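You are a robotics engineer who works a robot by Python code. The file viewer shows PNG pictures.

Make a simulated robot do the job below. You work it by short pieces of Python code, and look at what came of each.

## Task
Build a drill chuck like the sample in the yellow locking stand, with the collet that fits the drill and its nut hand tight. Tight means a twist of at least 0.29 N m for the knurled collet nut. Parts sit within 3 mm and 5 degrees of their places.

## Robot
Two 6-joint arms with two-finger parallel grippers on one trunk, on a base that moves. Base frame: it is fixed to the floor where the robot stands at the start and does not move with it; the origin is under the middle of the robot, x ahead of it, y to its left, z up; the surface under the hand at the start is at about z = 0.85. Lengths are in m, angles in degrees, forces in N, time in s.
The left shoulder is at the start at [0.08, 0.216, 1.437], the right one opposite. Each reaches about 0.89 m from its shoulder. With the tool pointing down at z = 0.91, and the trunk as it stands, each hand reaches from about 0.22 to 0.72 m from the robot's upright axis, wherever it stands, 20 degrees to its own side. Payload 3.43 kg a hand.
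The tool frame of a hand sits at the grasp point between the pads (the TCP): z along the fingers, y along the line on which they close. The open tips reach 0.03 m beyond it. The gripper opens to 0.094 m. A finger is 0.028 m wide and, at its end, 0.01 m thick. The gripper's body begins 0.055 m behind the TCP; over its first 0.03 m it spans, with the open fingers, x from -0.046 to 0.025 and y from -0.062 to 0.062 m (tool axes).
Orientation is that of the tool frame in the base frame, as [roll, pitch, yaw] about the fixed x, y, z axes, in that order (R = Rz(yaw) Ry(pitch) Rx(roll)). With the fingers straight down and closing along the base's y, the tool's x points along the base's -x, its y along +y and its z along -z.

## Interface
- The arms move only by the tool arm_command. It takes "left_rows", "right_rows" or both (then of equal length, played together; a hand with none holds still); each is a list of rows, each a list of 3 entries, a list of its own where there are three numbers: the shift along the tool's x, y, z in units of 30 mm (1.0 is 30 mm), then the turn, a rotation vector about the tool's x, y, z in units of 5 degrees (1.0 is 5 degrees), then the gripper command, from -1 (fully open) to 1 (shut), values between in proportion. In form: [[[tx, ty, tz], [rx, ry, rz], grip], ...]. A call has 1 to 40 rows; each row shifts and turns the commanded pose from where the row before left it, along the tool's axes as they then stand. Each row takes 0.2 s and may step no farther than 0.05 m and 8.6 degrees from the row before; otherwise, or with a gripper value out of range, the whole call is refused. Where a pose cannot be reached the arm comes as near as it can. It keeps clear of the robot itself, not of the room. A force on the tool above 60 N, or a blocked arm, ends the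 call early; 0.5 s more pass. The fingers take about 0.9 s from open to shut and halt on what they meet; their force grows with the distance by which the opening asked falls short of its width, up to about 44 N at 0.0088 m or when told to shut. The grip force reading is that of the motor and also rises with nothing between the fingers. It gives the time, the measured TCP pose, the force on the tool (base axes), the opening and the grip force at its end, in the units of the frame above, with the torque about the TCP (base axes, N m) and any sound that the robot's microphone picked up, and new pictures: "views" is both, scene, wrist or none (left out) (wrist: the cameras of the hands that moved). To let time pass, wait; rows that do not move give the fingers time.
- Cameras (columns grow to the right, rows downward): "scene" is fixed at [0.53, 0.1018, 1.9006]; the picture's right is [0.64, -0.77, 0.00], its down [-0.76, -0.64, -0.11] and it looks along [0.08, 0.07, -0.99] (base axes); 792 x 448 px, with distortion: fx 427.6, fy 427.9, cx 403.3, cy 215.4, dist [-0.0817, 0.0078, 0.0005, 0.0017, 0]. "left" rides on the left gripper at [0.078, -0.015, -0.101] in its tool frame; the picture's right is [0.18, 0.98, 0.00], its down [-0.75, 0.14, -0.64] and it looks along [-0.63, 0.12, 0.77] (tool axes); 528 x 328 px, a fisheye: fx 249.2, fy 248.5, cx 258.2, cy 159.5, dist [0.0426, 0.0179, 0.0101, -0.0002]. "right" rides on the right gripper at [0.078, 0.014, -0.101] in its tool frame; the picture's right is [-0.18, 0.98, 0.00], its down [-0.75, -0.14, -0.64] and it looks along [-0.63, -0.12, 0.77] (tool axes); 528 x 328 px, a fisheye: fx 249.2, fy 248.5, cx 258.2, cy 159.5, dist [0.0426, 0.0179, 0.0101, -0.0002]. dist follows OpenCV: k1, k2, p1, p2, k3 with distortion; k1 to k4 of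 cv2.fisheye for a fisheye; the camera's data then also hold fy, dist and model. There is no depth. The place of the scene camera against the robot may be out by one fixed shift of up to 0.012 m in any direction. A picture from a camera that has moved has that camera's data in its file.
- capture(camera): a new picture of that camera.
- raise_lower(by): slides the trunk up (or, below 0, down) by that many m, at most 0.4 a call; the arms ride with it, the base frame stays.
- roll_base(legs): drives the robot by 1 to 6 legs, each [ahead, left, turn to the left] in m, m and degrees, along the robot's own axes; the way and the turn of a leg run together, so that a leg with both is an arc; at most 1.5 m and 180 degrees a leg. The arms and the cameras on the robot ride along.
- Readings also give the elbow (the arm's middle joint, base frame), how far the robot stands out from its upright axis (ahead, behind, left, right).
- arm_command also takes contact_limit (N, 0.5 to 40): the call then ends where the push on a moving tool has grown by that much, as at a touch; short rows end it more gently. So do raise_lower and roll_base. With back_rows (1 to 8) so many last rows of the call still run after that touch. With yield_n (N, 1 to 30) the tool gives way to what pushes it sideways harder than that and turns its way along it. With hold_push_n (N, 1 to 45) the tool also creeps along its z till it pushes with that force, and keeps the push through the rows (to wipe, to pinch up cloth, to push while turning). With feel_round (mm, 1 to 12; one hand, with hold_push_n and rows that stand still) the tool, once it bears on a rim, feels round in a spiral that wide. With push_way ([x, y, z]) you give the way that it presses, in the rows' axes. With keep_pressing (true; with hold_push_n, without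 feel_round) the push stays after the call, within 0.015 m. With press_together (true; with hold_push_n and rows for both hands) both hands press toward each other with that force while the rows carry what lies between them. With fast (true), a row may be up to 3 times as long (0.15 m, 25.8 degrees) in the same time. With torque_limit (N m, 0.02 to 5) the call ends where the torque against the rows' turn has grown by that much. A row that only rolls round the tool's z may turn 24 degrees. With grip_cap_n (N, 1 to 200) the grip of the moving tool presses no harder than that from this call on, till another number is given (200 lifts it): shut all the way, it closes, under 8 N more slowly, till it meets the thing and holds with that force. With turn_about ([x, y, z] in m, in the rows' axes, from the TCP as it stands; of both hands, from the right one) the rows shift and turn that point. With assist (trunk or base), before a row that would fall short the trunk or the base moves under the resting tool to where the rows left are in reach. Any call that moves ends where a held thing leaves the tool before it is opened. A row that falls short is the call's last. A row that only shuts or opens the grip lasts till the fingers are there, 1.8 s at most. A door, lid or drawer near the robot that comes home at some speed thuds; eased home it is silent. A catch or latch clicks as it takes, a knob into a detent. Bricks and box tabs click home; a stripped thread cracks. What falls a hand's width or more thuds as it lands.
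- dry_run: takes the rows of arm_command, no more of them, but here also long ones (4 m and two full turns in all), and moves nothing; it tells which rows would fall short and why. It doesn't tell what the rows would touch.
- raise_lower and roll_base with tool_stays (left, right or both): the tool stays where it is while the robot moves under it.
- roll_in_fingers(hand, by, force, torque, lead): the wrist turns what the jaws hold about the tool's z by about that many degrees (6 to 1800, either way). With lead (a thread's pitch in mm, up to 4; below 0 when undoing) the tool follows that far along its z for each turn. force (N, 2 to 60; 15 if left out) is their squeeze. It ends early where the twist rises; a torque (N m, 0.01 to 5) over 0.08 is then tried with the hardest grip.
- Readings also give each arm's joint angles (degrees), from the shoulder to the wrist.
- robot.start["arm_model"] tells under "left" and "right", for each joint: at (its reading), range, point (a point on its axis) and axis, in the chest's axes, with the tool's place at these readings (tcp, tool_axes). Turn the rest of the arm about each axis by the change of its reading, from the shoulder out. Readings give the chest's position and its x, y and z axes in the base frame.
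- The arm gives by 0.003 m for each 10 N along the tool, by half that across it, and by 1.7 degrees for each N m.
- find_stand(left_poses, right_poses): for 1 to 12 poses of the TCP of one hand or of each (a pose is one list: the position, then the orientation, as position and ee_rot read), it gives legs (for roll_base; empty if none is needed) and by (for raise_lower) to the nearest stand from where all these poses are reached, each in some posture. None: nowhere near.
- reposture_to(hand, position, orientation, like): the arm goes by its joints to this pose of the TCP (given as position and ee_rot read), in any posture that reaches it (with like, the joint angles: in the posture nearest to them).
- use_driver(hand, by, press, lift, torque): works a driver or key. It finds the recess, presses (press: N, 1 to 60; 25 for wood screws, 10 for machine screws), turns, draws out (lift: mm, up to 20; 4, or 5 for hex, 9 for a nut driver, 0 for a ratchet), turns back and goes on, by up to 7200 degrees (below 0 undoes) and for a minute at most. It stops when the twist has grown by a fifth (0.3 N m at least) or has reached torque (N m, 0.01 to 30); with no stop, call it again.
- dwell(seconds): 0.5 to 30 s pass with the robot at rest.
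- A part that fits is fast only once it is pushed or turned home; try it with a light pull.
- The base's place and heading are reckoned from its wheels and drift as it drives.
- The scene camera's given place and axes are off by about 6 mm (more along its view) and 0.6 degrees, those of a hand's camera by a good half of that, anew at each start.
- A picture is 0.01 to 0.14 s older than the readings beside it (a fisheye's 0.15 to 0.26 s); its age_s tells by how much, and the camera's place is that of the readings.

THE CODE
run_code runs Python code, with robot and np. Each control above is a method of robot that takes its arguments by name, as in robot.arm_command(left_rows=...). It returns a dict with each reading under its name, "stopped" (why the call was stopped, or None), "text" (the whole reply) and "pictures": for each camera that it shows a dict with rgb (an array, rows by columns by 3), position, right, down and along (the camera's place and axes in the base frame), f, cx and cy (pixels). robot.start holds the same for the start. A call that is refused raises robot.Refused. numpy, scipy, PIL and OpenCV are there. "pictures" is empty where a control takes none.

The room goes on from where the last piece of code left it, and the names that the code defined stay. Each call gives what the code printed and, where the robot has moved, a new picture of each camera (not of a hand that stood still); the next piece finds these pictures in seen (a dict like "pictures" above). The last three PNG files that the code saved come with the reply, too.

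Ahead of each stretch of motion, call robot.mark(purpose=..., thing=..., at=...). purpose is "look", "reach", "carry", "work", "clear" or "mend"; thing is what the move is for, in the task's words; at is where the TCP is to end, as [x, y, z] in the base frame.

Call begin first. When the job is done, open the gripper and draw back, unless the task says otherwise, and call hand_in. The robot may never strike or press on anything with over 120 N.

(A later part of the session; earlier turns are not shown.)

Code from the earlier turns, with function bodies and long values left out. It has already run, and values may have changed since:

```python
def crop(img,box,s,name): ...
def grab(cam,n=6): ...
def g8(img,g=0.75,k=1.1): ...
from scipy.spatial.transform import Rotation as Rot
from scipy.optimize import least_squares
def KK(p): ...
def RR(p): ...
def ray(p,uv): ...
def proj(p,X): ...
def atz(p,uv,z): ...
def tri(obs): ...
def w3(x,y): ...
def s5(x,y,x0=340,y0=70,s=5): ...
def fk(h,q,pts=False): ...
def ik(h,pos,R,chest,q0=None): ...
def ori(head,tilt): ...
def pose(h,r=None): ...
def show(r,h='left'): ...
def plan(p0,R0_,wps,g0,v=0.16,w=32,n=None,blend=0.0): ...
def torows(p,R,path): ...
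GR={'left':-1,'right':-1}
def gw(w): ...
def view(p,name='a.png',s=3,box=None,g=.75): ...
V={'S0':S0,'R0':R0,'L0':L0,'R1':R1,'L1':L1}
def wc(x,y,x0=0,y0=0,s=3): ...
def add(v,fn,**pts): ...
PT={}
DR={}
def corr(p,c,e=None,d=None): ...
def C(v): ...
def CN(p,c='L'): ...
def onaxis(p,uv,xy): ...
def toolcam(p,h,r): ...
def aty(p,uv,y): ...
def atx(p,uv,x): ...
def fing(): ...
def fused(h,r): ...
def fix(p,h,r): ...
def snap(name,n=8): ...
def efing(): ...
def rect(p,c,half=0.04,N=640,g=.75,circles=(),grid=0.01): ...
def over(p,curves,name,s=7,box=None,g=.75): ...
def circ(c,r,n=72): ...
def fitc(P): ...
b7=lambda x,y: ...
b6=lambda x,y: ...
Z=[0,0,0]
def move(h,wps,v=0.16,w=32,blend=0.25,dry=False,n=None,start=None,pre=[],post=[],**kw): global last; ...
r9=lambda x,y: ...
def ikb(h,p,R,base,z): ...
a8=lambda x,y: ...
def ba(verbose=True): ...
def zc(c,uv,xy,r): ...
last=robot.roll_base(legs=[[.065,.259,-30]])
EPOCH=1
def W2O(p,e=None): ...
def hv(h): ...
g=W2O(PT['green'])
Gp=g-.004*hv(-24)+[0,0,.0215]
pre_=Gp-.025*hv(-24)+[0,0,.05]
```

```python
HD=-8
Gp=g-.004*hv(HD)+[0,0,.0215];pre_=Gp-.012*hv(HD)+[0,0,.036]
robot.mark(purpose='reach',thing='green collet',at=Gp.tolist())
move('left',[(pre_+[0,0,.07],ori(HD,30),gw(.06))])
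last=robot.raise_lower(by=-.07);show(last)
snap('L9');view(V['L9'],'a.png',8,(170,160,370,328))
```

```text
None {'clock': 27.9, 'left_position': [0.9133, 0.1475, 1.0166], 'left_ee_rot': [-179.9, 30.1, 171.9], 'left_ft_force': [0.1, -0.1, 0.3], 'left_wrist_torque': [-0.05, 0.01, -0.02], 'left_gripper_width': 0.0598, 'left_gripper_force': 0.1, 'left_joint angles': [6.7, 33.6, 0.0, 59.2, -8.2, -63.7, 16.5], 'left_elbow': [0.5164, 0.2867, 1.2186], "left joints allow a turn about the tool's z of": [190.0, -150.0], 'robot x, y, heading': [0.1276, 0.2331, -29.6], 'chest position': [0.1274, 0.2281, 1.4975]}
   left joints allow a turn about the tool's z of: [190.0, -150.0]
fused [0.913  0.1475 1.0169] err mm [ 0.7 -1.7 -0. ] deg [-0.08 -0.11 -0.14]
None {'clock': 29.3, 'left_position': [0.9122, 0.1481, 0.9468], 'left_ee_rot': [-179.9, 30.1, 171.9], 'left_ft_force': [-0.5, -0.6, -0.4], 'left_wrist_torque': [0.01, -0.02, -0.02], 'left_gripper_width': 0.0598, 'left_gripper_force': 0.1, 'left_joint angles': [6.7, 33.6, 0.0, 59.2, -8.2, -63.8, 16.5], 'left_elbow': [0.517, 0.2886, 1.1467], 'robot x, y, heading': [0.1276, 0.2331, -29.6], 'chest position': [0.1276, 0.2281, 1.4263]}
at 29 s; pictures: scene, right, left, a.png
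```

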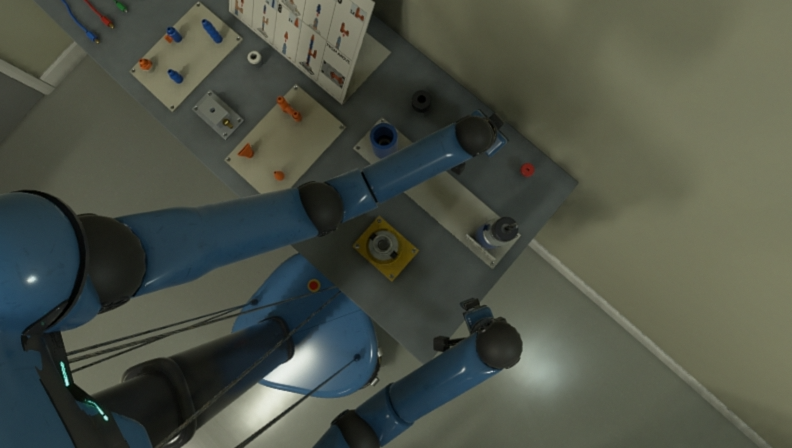

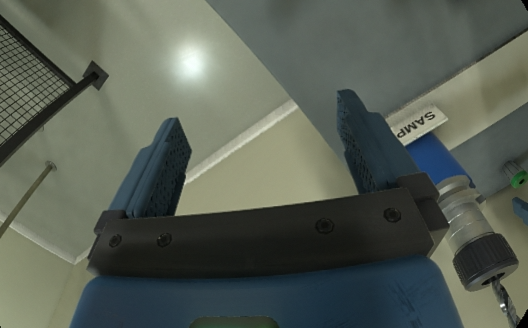

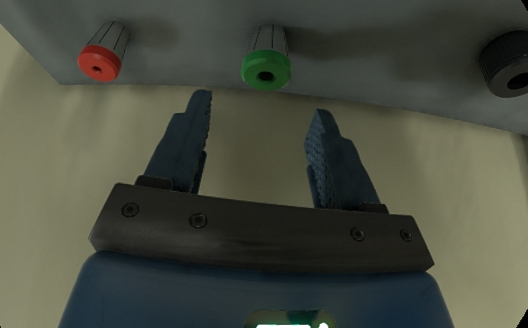

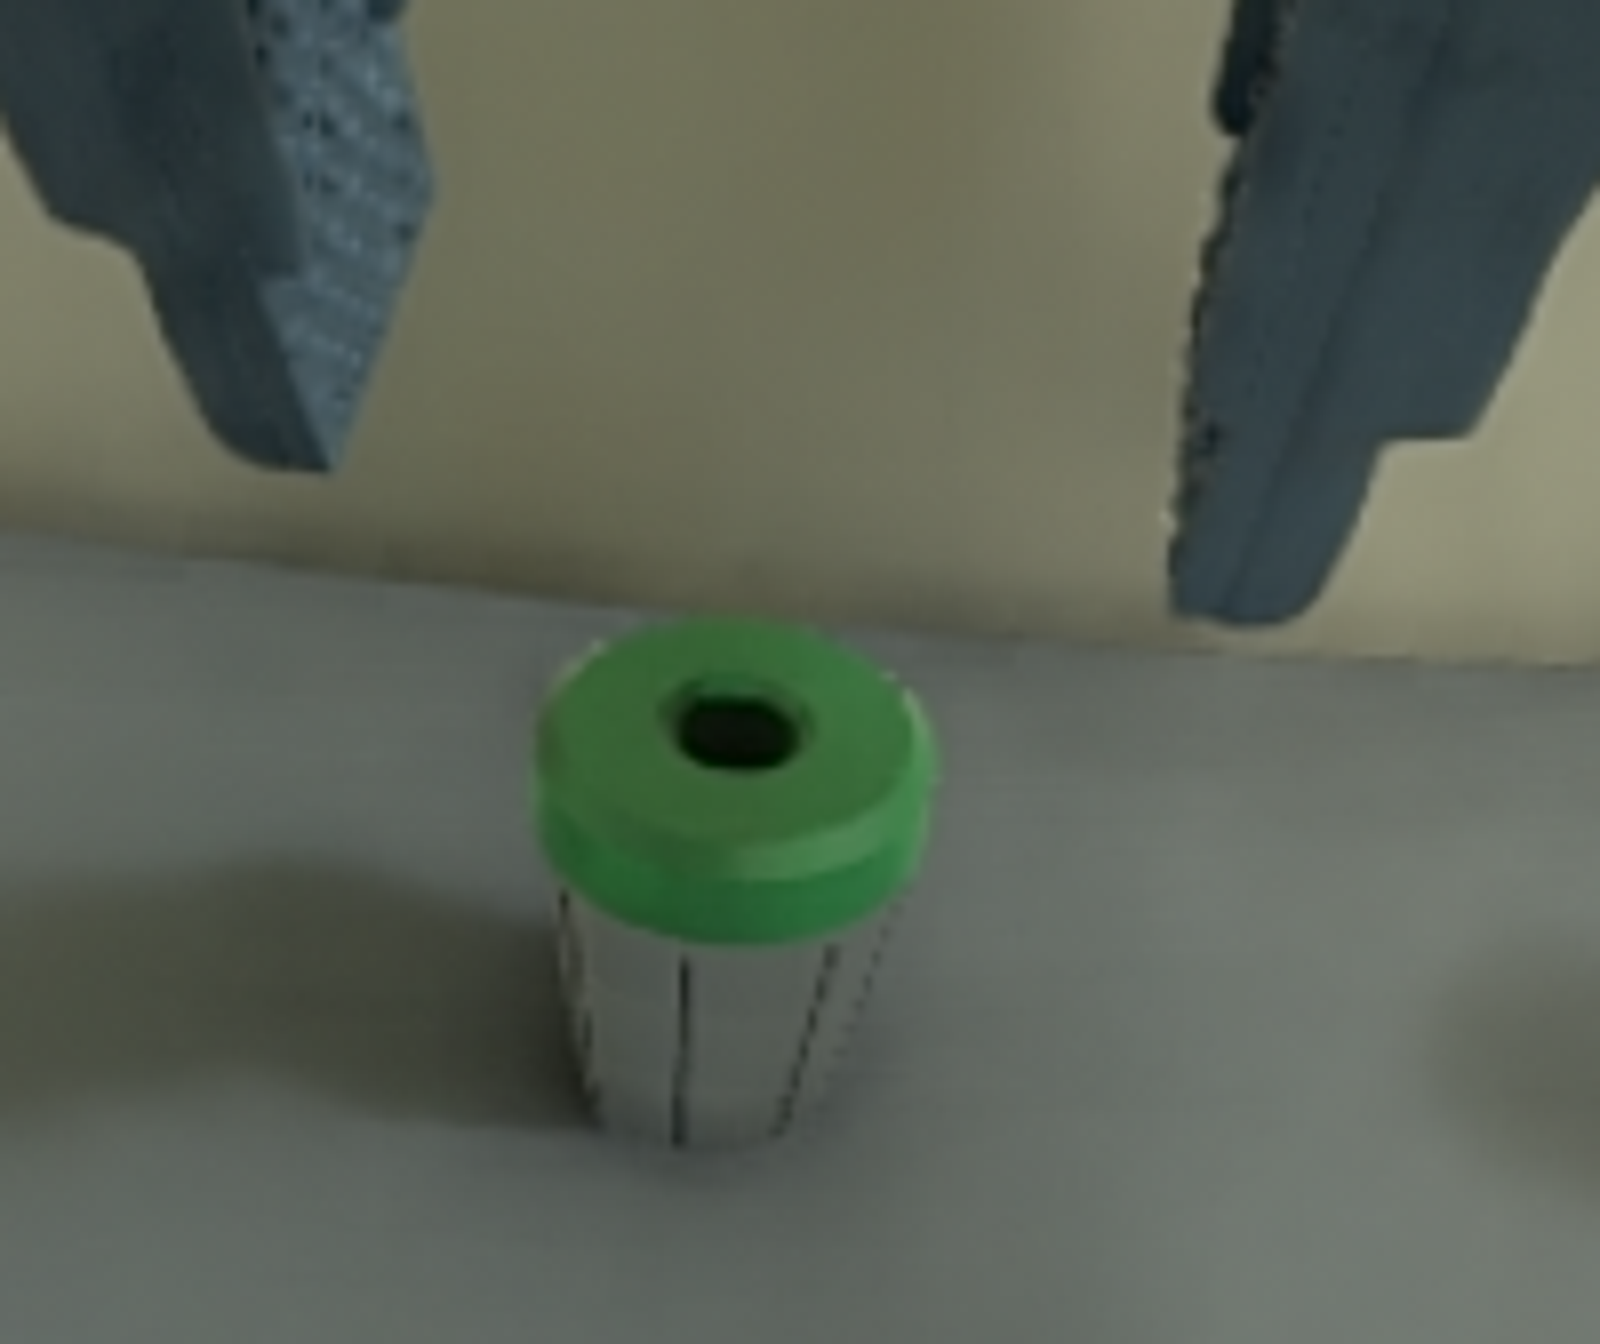

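```python
c=CN(V['L9']);f8=lambda x,y:wc(x,y,170,160,8)
g=atz(c,f8(737,720),.890);print(g,V['L9']['tcp'])
print('head bottom',[fitc(np.array([atz(c,f8(*q),z) for q in [(540,830),(580,895),(660,937),(740,947),(830,932),(900,885),(925,830)]])) for z in (.880,.882)])
print('bore',np.linalg.norm(atz(c,f8(677,730),.889)-atz(c,f8(800,735),.889)))
Gp=g-.004*hv(HD)+[0,0,.0215]
robot.mark(purpose='reach',thing='green collet',at=Gp.tolist())
move('left',[(Gp,ori(HD,30),gw(.048))],v=.06)
snap('L10');view(V['L10'],'a.png',8,(170,140,370,308))
```

```text
[0.927  0.1464 0.89  ] [0.9124 0.148  0.9466]
head bottom [(array([0.927 , 0.1463, 0.0164]), np.float64(0.0002)), (array([0.9247, 0.1464, 0.0161]), np.float64(0.0002))]
bore 0.010124506738270948
None {'clock': 30.9, 'left_position': [0.9238, 0.1477, 0.9109], 'left_ee_rot': [180.0, 30.0, 171.8], 'left_ft_force': [-0.9, -0.2, -0.3], 'left_wrist_torque': [0.02, 0.02, 0.03], 'left_gripper_width': 0.0478, 'left_gripper_force': 0.1, 'left_joint angles': [7.1, 37.4, 0.0, 46.1, -8.9, -54.6, 17.7], 'left_elbow': [0.5336, 0.2829, 1.16], "left joints allow a turn about the tool's z of": [190.0, -150.0], 'robot x, y, heading': [0.1276, 0.2331, -29.6], 'chest position': [0.1275, 0.2281, 1.4263]}
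   left joints allow a turn about the tool's z of: [190.0, -150.0]
fused [0.9236 0.1477 0.9109] err mm [ 0.6  0.7 -0.6] deg [ 0.03 -0.01 -0.15]
at 31 s; pictures: scene, left, a.png
```

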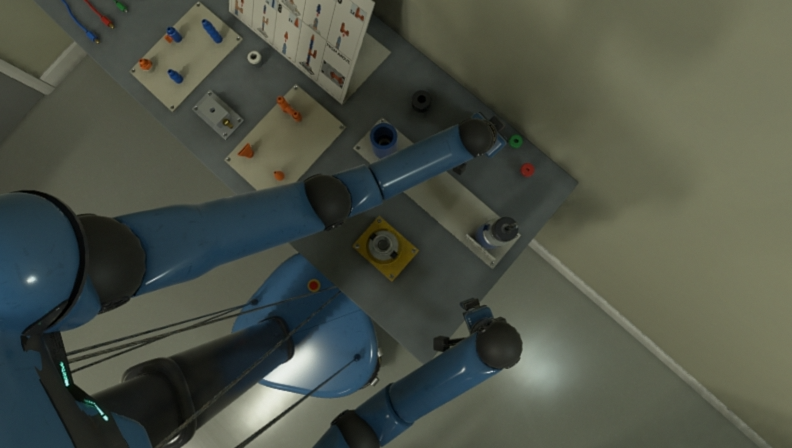

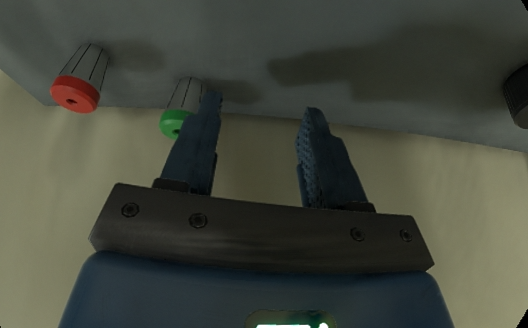

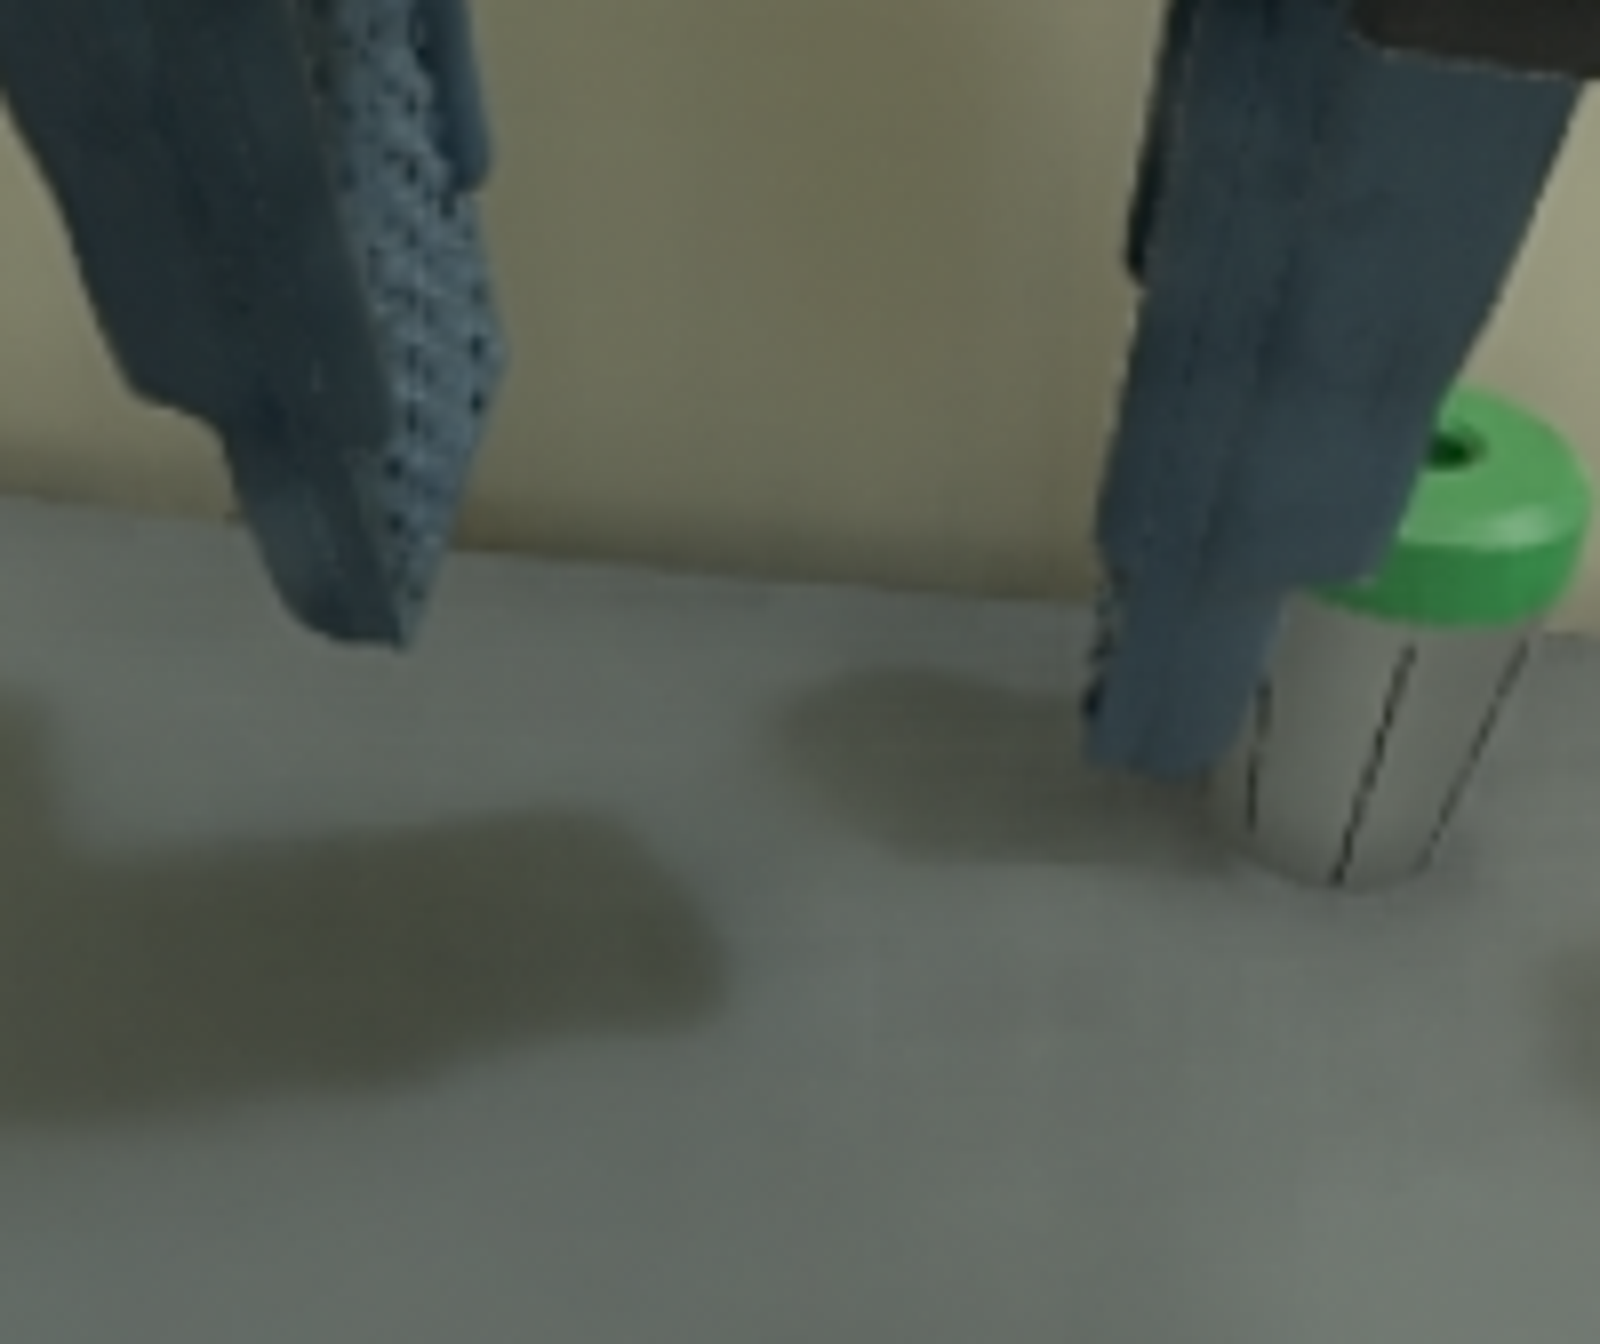

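```python
print(last['text'][-400:])
c=CN(V['L10']);f8=lambda x,y:wc(x,y,170,140,8)
print(atz(c,f8(1437,441),.890))
V['S10']=grab('scene',12);view(V['S10'],'a.png',5,(340,70,600,300));view(V['L10'],'b.png',8,(280,160,500,310))
print('table back edge',[atz(c,f8(*q),.85) for q in [(20,500),(500,553),(1050,603)]])
print('scene back edge',[W2O(atz(C('S0'),s5(*q),.85)) for q in [(520,5),(800,237),(1095,480)]])
print('wall foot',[atz(C('S0'),q,0.) for q in [(650,348),(750,432)]],[atz(C('S0'),q,.08) for q in [(655,342),(755,424)]])
```

```text
1, 20.3, 0.0, 93.5, 0.0, -113.9, 17.1]
right_elbow: [0.249, -0.0319, 1.0997]
left joints allow a turn about the tool's z of: [190.0, -150.0]
trunk travel left (down, up): [-0.758, 0.082]
robot x, y, heading: [0.1276, 0.2331, -29.6]
stands out: [0.769, 0.39, 0.365, 0.368]
chest position: [0.1275, 0.2281, 1.4263]
chest axes: [[0.8696, -0.4938, -0.0003], [0.4938, 0.8696, 0.0], [0.0003, -0.0001, 1.0]]
[0.9575 0.0898 0.89  ]
table back edge [array([0.996 , 0.2296, 0.85  ]), array([0.9958, 0.1744, 0.85  ]), array([0.9947, 0.1144, 0.85  ])]
scene back edge [array([1.0021, 0.3521, 0.85  ]), array([0.9989, 0.1609, 0.85  ]), array([ 0.9982, -0.0347,  0.85  ])]
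wall foot [array([ 0.9782, -0.9839,  0.    ]), array([ 0.981, -1.601,  0.   ])] [array([ 0.994 , -0.9408,  0.08  ]), array([ 1.0041, -1.528 ,  0.08  ])]
at 31 s; pictures: a.png, b.png
```

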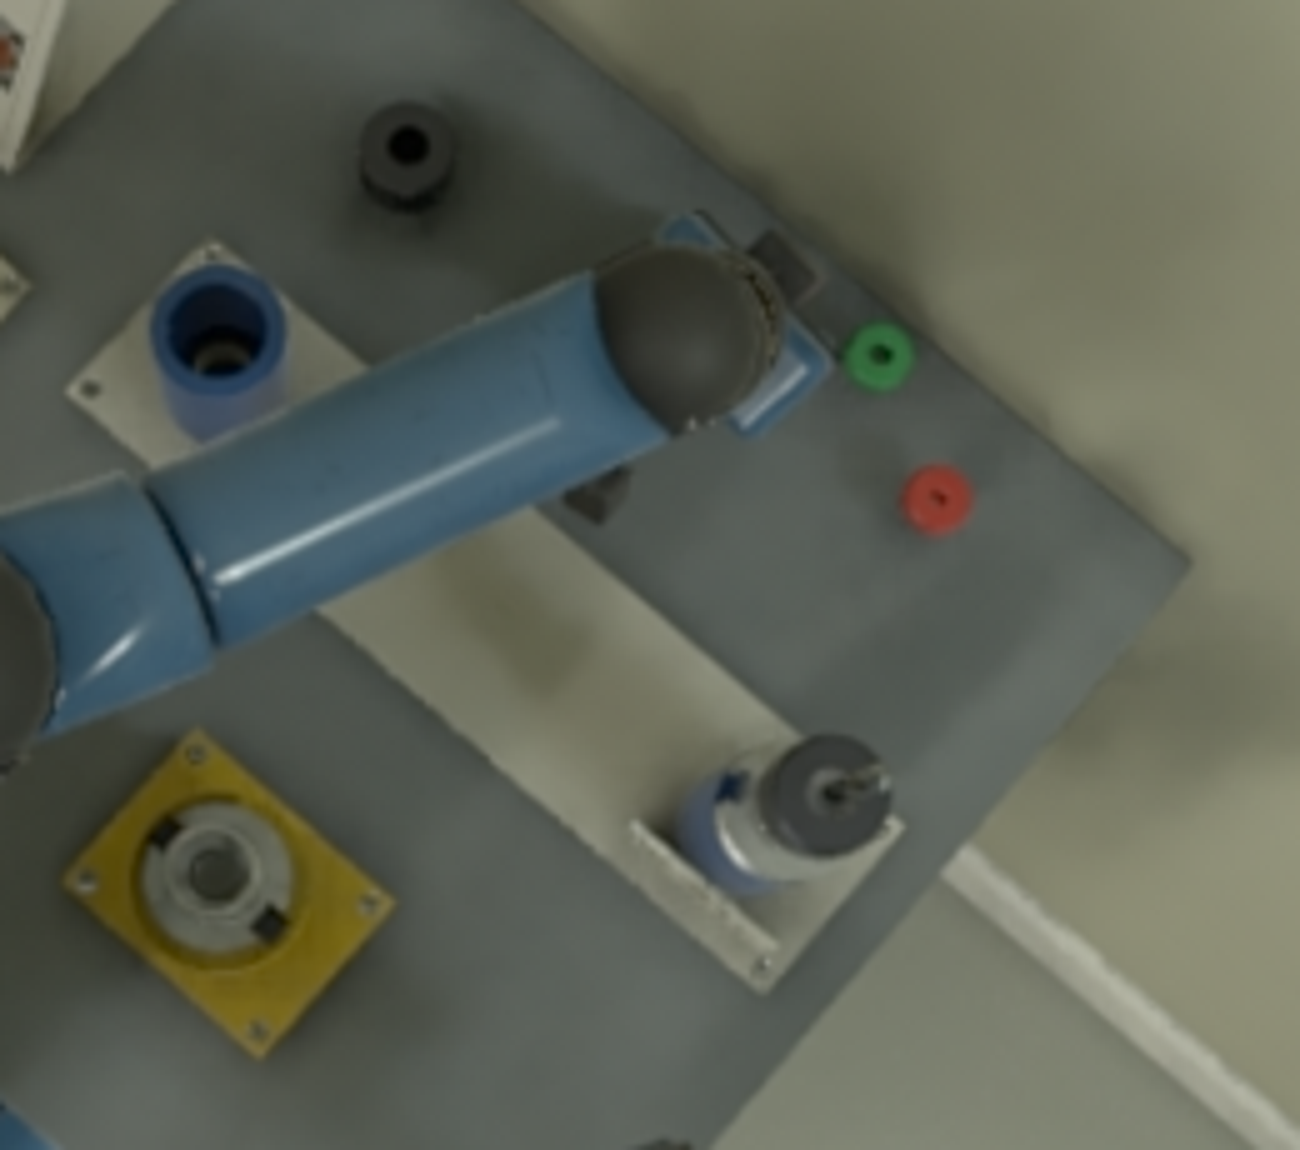

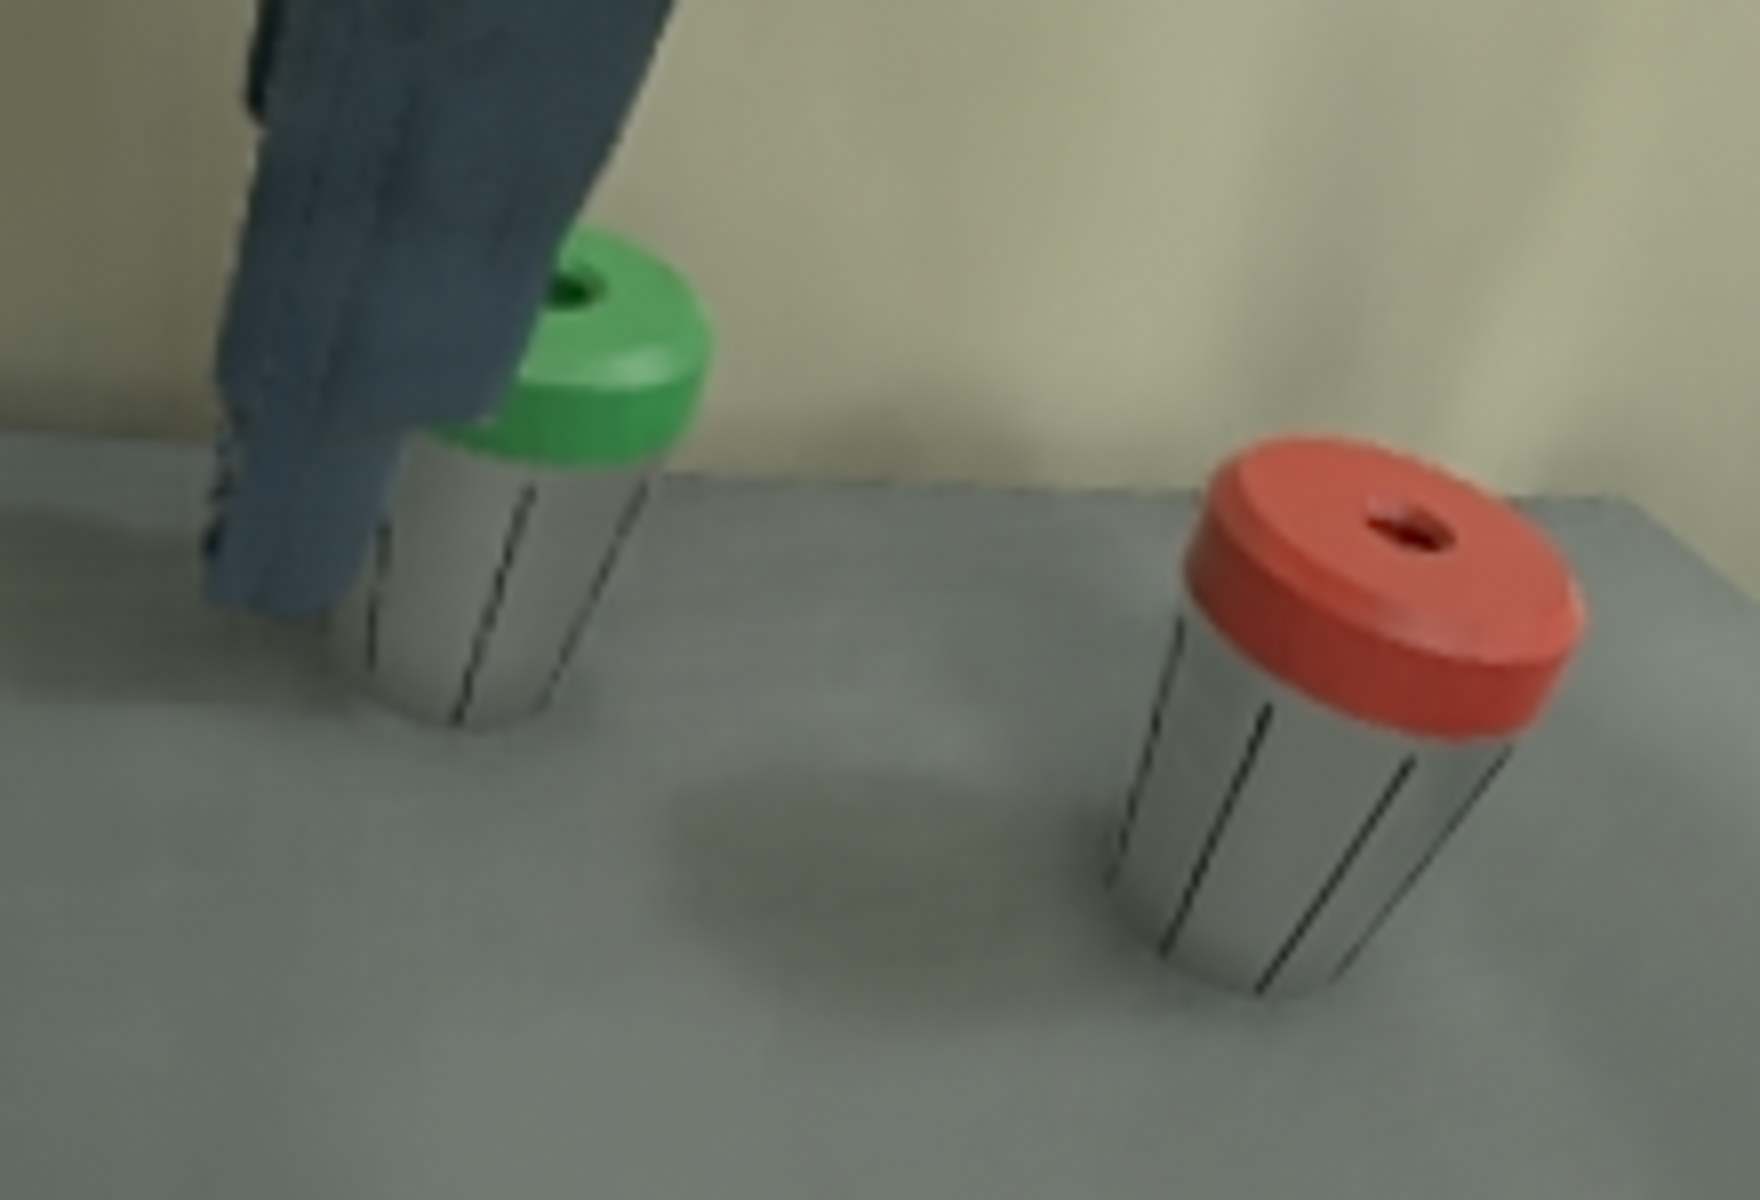

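```python
print(W2O(atz(C('S0'),s5(881,354),.89)))
g=np.array([.9575,.0898,.89])
for hd,tl in ((-8,30),(-10,34),(-10,38),(-14,36)):
    R=ori(hd,tl);cor=R@np.array([.014,0,.0295]);Gp=g+[0,0,-.011]-cor-.001*hv(hd)
    pts=np.array([[-.014,.04,.03],[-.014,.048,.015],[-.046,.062,-.055]])@R.T+Gp
    print(hd,tl,Gp,pts[:,0],ikb('left',Gp,R,(.1335,.2246,-29.6),1.4263))
    move('left',[(Gp+[0,0,.03],R,gw(.055)),(Gp,R,gw(.05))],dry=True)
```

```text
[0.9609 0.0906 0.89  ]
-8 30 [0.9539 0.0903 0.9115] [0.9863 0.98   0.9748] (array([  3.,  55.,   0.,  12., -14., -37.,  27.]), np.float64(13.1), array([0.59, 0.23, 1.25]))
6 left hand would fall short: row 4, 5, 6 (row 4: the arm is stretched; short by 0.005 m and 0.0 degrees; the last pose is in reach with the trunk moved by -0.05 m; with assist the robot looks for a place from which the rows are in reach)
-10 34 [0.9517 0.0908 0.9113] [0.9866 0.9797 0.9697] (array([  3.,  54.,   0.,  12., -16., -34.,  27.]), np.float64(5.5), array([0.59, 0.23, 1.24]))
6 left hand would fall short: row 6 (row 6: the arm is stretched; short by 0.007 m and 0.0 degrees; the last pose is in reach with the trunk moved by -0.15 m; with assist the robot looks for a place from which the rows are in reach)
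-10 38 [0.9495 0.0912 0.9109] [0.9855 0.9778 0.9626] (array([  3.,  51.,   0.,  17., -19., -33.,  30.]), np.float64(0.0), array([0.58, 0.24, 1.23]))
6 every row is in reach
-14 36 [0.9507 0.0915 0.9111] [0.9885 0.9819 0.9704] (array([  4.,  53.,   0.,  12., -13., -31.,  21.]), np.float64(0.8), array([0.59, 0.24, 1.24]))
6 every row is in reach
at 31 s; pictures: scene
```

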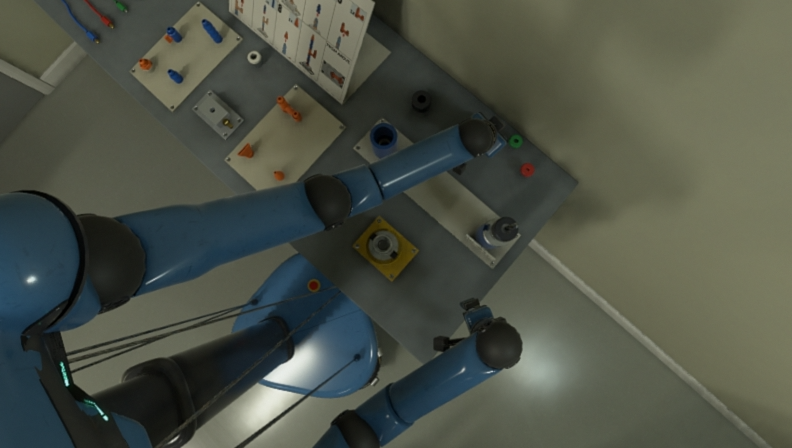

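```python
HD,TI=-12,40
RG=ori(HD,TI);off=np.array([0,0,-.011])-RG@np.array([.014,0,.0295])-.0005*hv(HD);Gp=g+off
print(ikb('left',Gp,RG,(.1335,.2246,-29.6),1.4263))
p,R=fused('left',last)
robot.mark(purpose='mend',thing='green collet, found displaced',at=Gp.tolist())
move('left',[(p+[-.002,0,.03],R,gw(.052)),(Gp+[-.004,0,.024],RG,gw(.054))],v=.08,blend=.18)
snap('L11');view(V['L11'],'a.png',8,(170,140,370,308))
```

```text
(array([  3.,  46.,   0.,  25., -17., -34.,  25.]), np.float64(0.0), array([0.56, 0.25, 1.2 ]))
None {'clock': 33.1, 'left_position': [0.9447, 0.0908, 0.9355], 'left_ee_rot': [179.8, 40.1, 168.0], 'left_ft_force': [1.0, 0.0, -0.6], 'left_wrist_torque': [0.01, -0.01, 0.0], 'left_gripper_width': 0.055, 'left_gripper_force': 0.1, 'left_joint angles': [2.7, 41.0, 0.0, 40.1, -14.5, -42.9, 22.1], 'left_elbow': [0.5386, 0.2577, 1.1783], "left joints allow a turn about the tool's z of": [190.0, -150.0], 'robot x, y, heading': [0.1276, 0.2331, -29.6], 'chest position': [0.1274, 0.2283, 1.4263]}
   left joints allow a turn about the tool's z of: [190.0, -150.0]
fused [0.9446 0.0907 0.9353] err mm [-0.4 -0.9  0.7] deg [ 0.17 -0.15  0.12]
at 33 s; pictures: scene, left, a.png
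```

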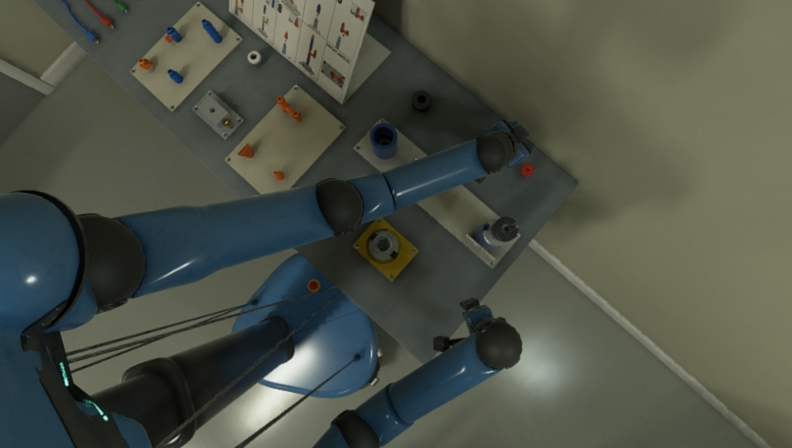

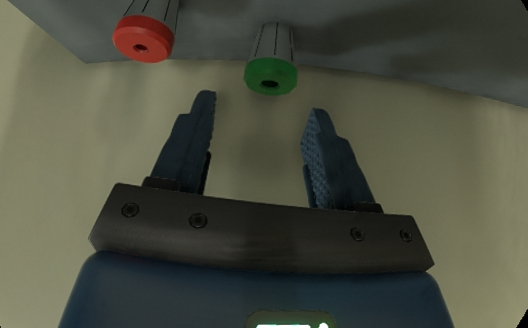

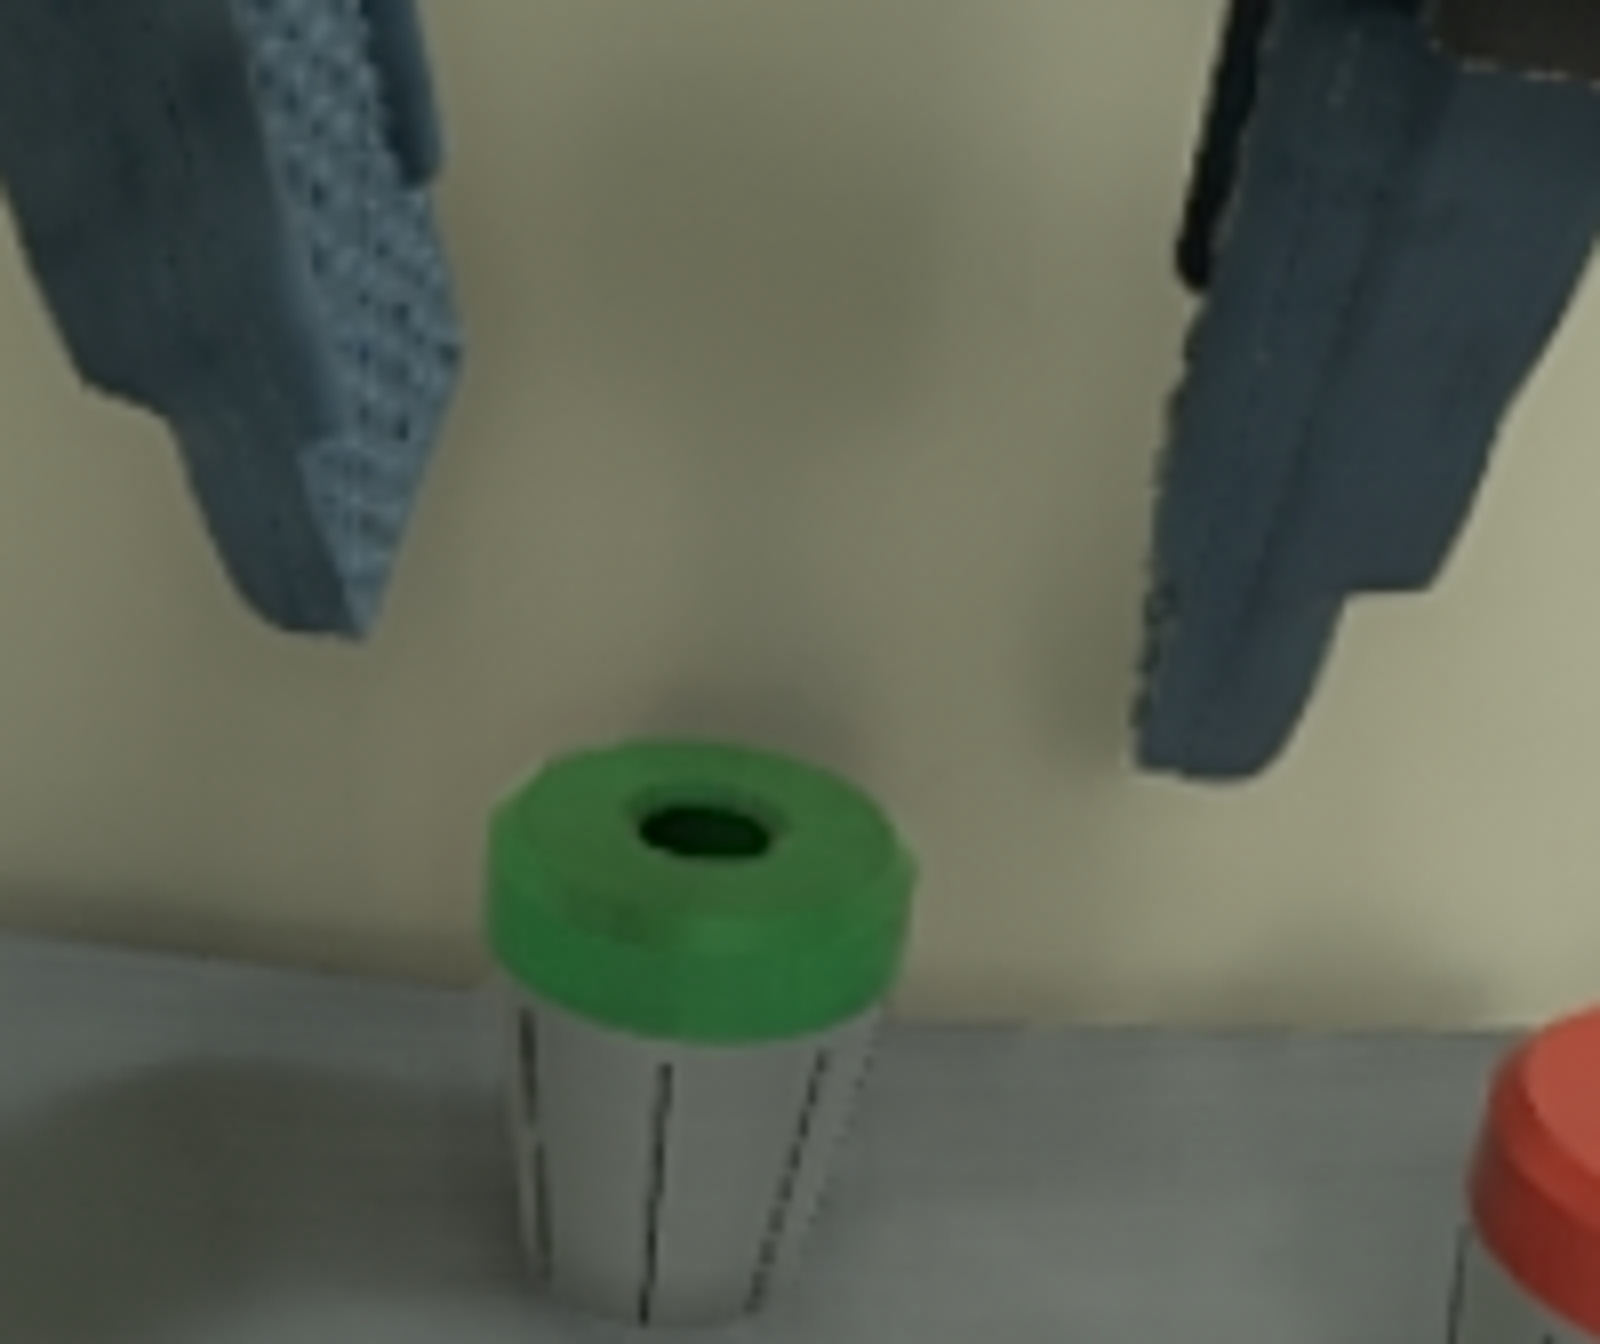

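```python
def fit3(c,uvs,r,z0):
    f=lambda z:least_squares(lambda x,P=np.array([atz(c,q,z) for q in uvs]):np.hypot(P[:,0]-x[0],P[:,1]-x[1])-x[2],[*np.mean([atz(c,q,z) for q in uvs],0)[:2],r]).x
    a=f(z0);k=r/a[2];return c['position']+(np.r_[a[:2],z0]-c['position'])*k
c=CN(V['L11'])
g1=atz(c,f8(708,822),.890);wd=np.linalg.norm(atz(c,f8(488,850),.887)-atz(c,f8(917,875),.887));print(g1,wd)
ang=np.arccos(ray(c,f8(488,850))@ray(c,f8(916,872)));g2=c['position']+ray(c,f8(708,822))*(.0165/np.sin(ang/2)-.0015);print(g2)
g=(g1+g2)/2
assert np.linalg.norm(g1-g2)<.006
Gp=g+off;Gp[2]=.9105;print(Gp)
robot.mark(purpose='reach',thing='green collet',at=Gp.tolist())
move('left',[(Gp,RG,gw(.048))],v=.05)
snap('L12');view(V['L12'],'a.png',8,(170,130,370,298))
```

```text
[0.9636 0.0896 0.89  ] 0.033726587647593356
[0.9609 0.0898 0.8914]
[0.9537 0.0915 0.9105]
None {'clock': 34.5, 'left_position': [0.9536, 0.0903, 0.9111], 'left_ee_rot': [-180.0, 39.8, 168.2], 'left_ft_force': [-0.7, 0.3, -0.2], 'left_wrist_torque': [-0.02, -0.04, -0.01], 'left_gripper_width': 0.0493, 'left_gripper_force': 0.1, 'left_joint angles': [3.2, 50.9, 0.0, 15.7, -19.0, -29.1, 28.0], 'left_elbow': [0.5756, 0.2411, 1.2275], "left joints allow a turn about the tool's z of": [200.0, -140.0], 'robot x, y, heading': [0.1276, 0.2331, -29.6], 'chest position': [0.1275, 0.228, 1.4263]}
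   left joints allow a turn about the tool's z of: [200.0, -140.0]
fused [0.9531 0.0904 0.9104] err mm [-0.5 -1.1 -0.1] deg [0.02 0.22 0.15]
at 35 s; pictures: scene, left, a.png
```

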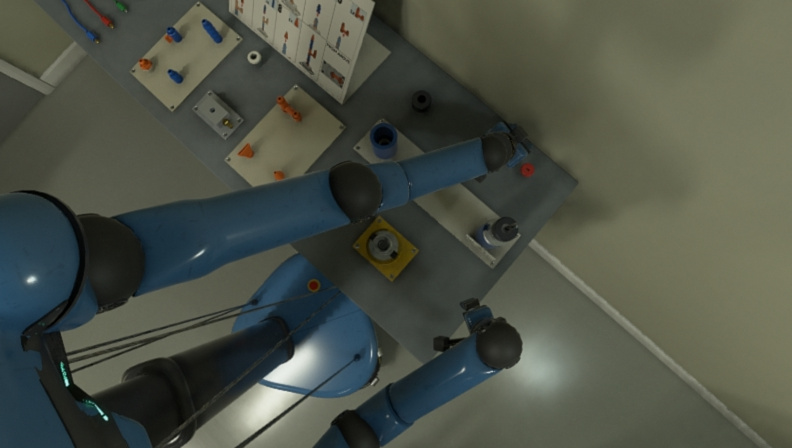

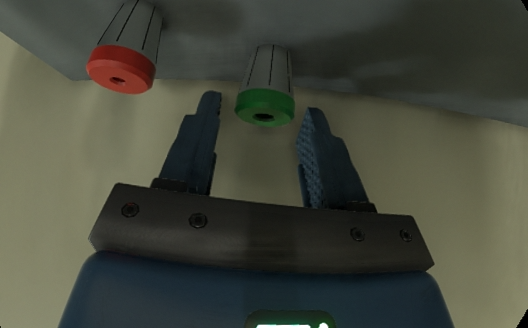

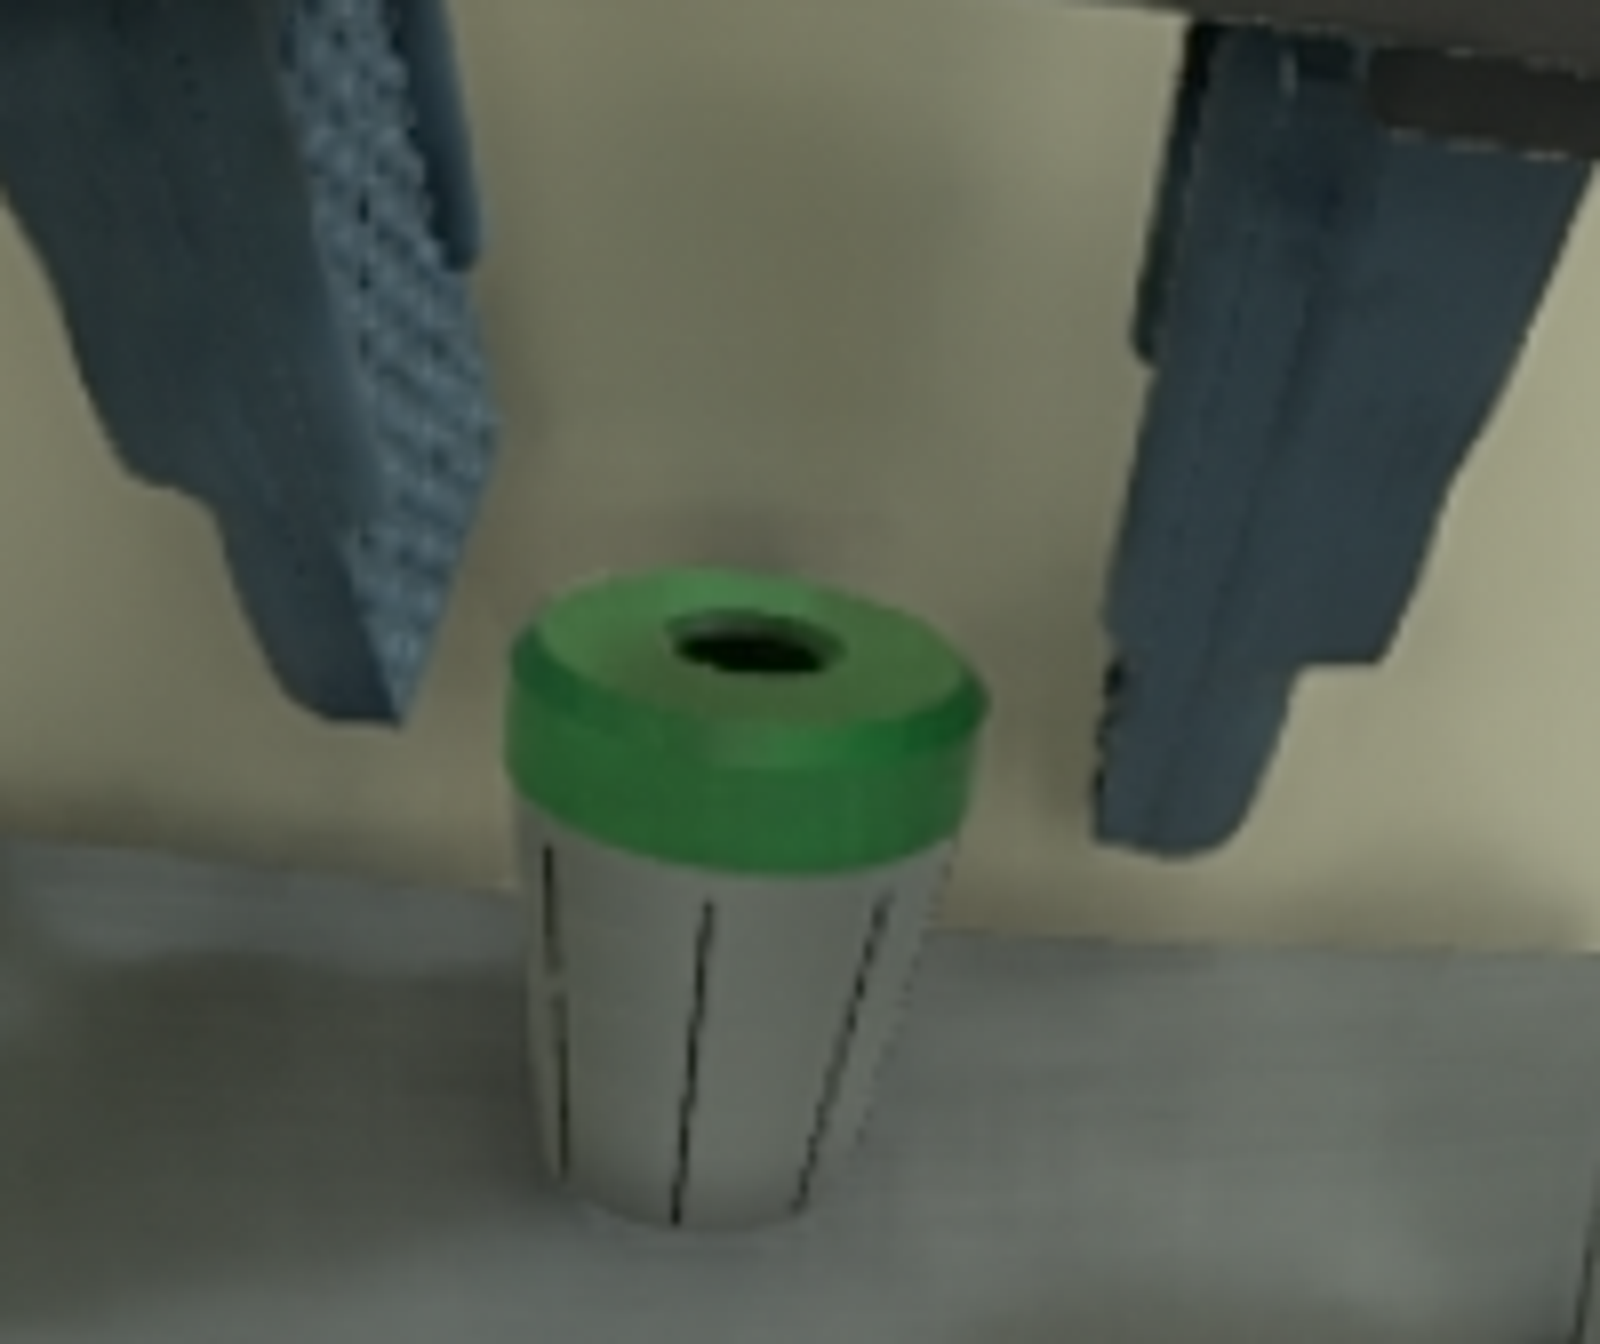

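```python
last=robot.arm_command(left_rows=[[Z,Z,1]],grip_cap_n=25);GR['left']=1;show(last)
snap('L13');view(V['L13'],'a.png',8,(170,130,370,298))
```

```text
None {'clock': 36.1, 'left_position': [0.954, 0.0906, 0.9116], 'left_ee_rot': [-179.6, 39.9, 168.2], 'left_ft_force': [0.2, -0.4, 0.9], 'left_mean force': [0.07, 0.09, 0.5], 'left_wrist_torque': [-0.02, 0.04, -0.03], 'left_gripper_width': 0.0322, 'left_gripper_force': 22.0, 'left_joint angles': [3.3, 51.5, 0.0, 14.5, -19.2, -28.4, 28.3], 'left_elbow': [0.5768, 0.2413, 1.2312], "left joints allow a turn about the tool's z of": [200.0, -140.0], 'robot x, y, heading': [0.1276, 0.2331, -29.6], 'chest position': [0.1273, 0.2285, 1.4274]}
   left joints allow a turn about the tool's z of: [200.0, -140.0]
at 36 s; pictures: scene, left, a.png
```

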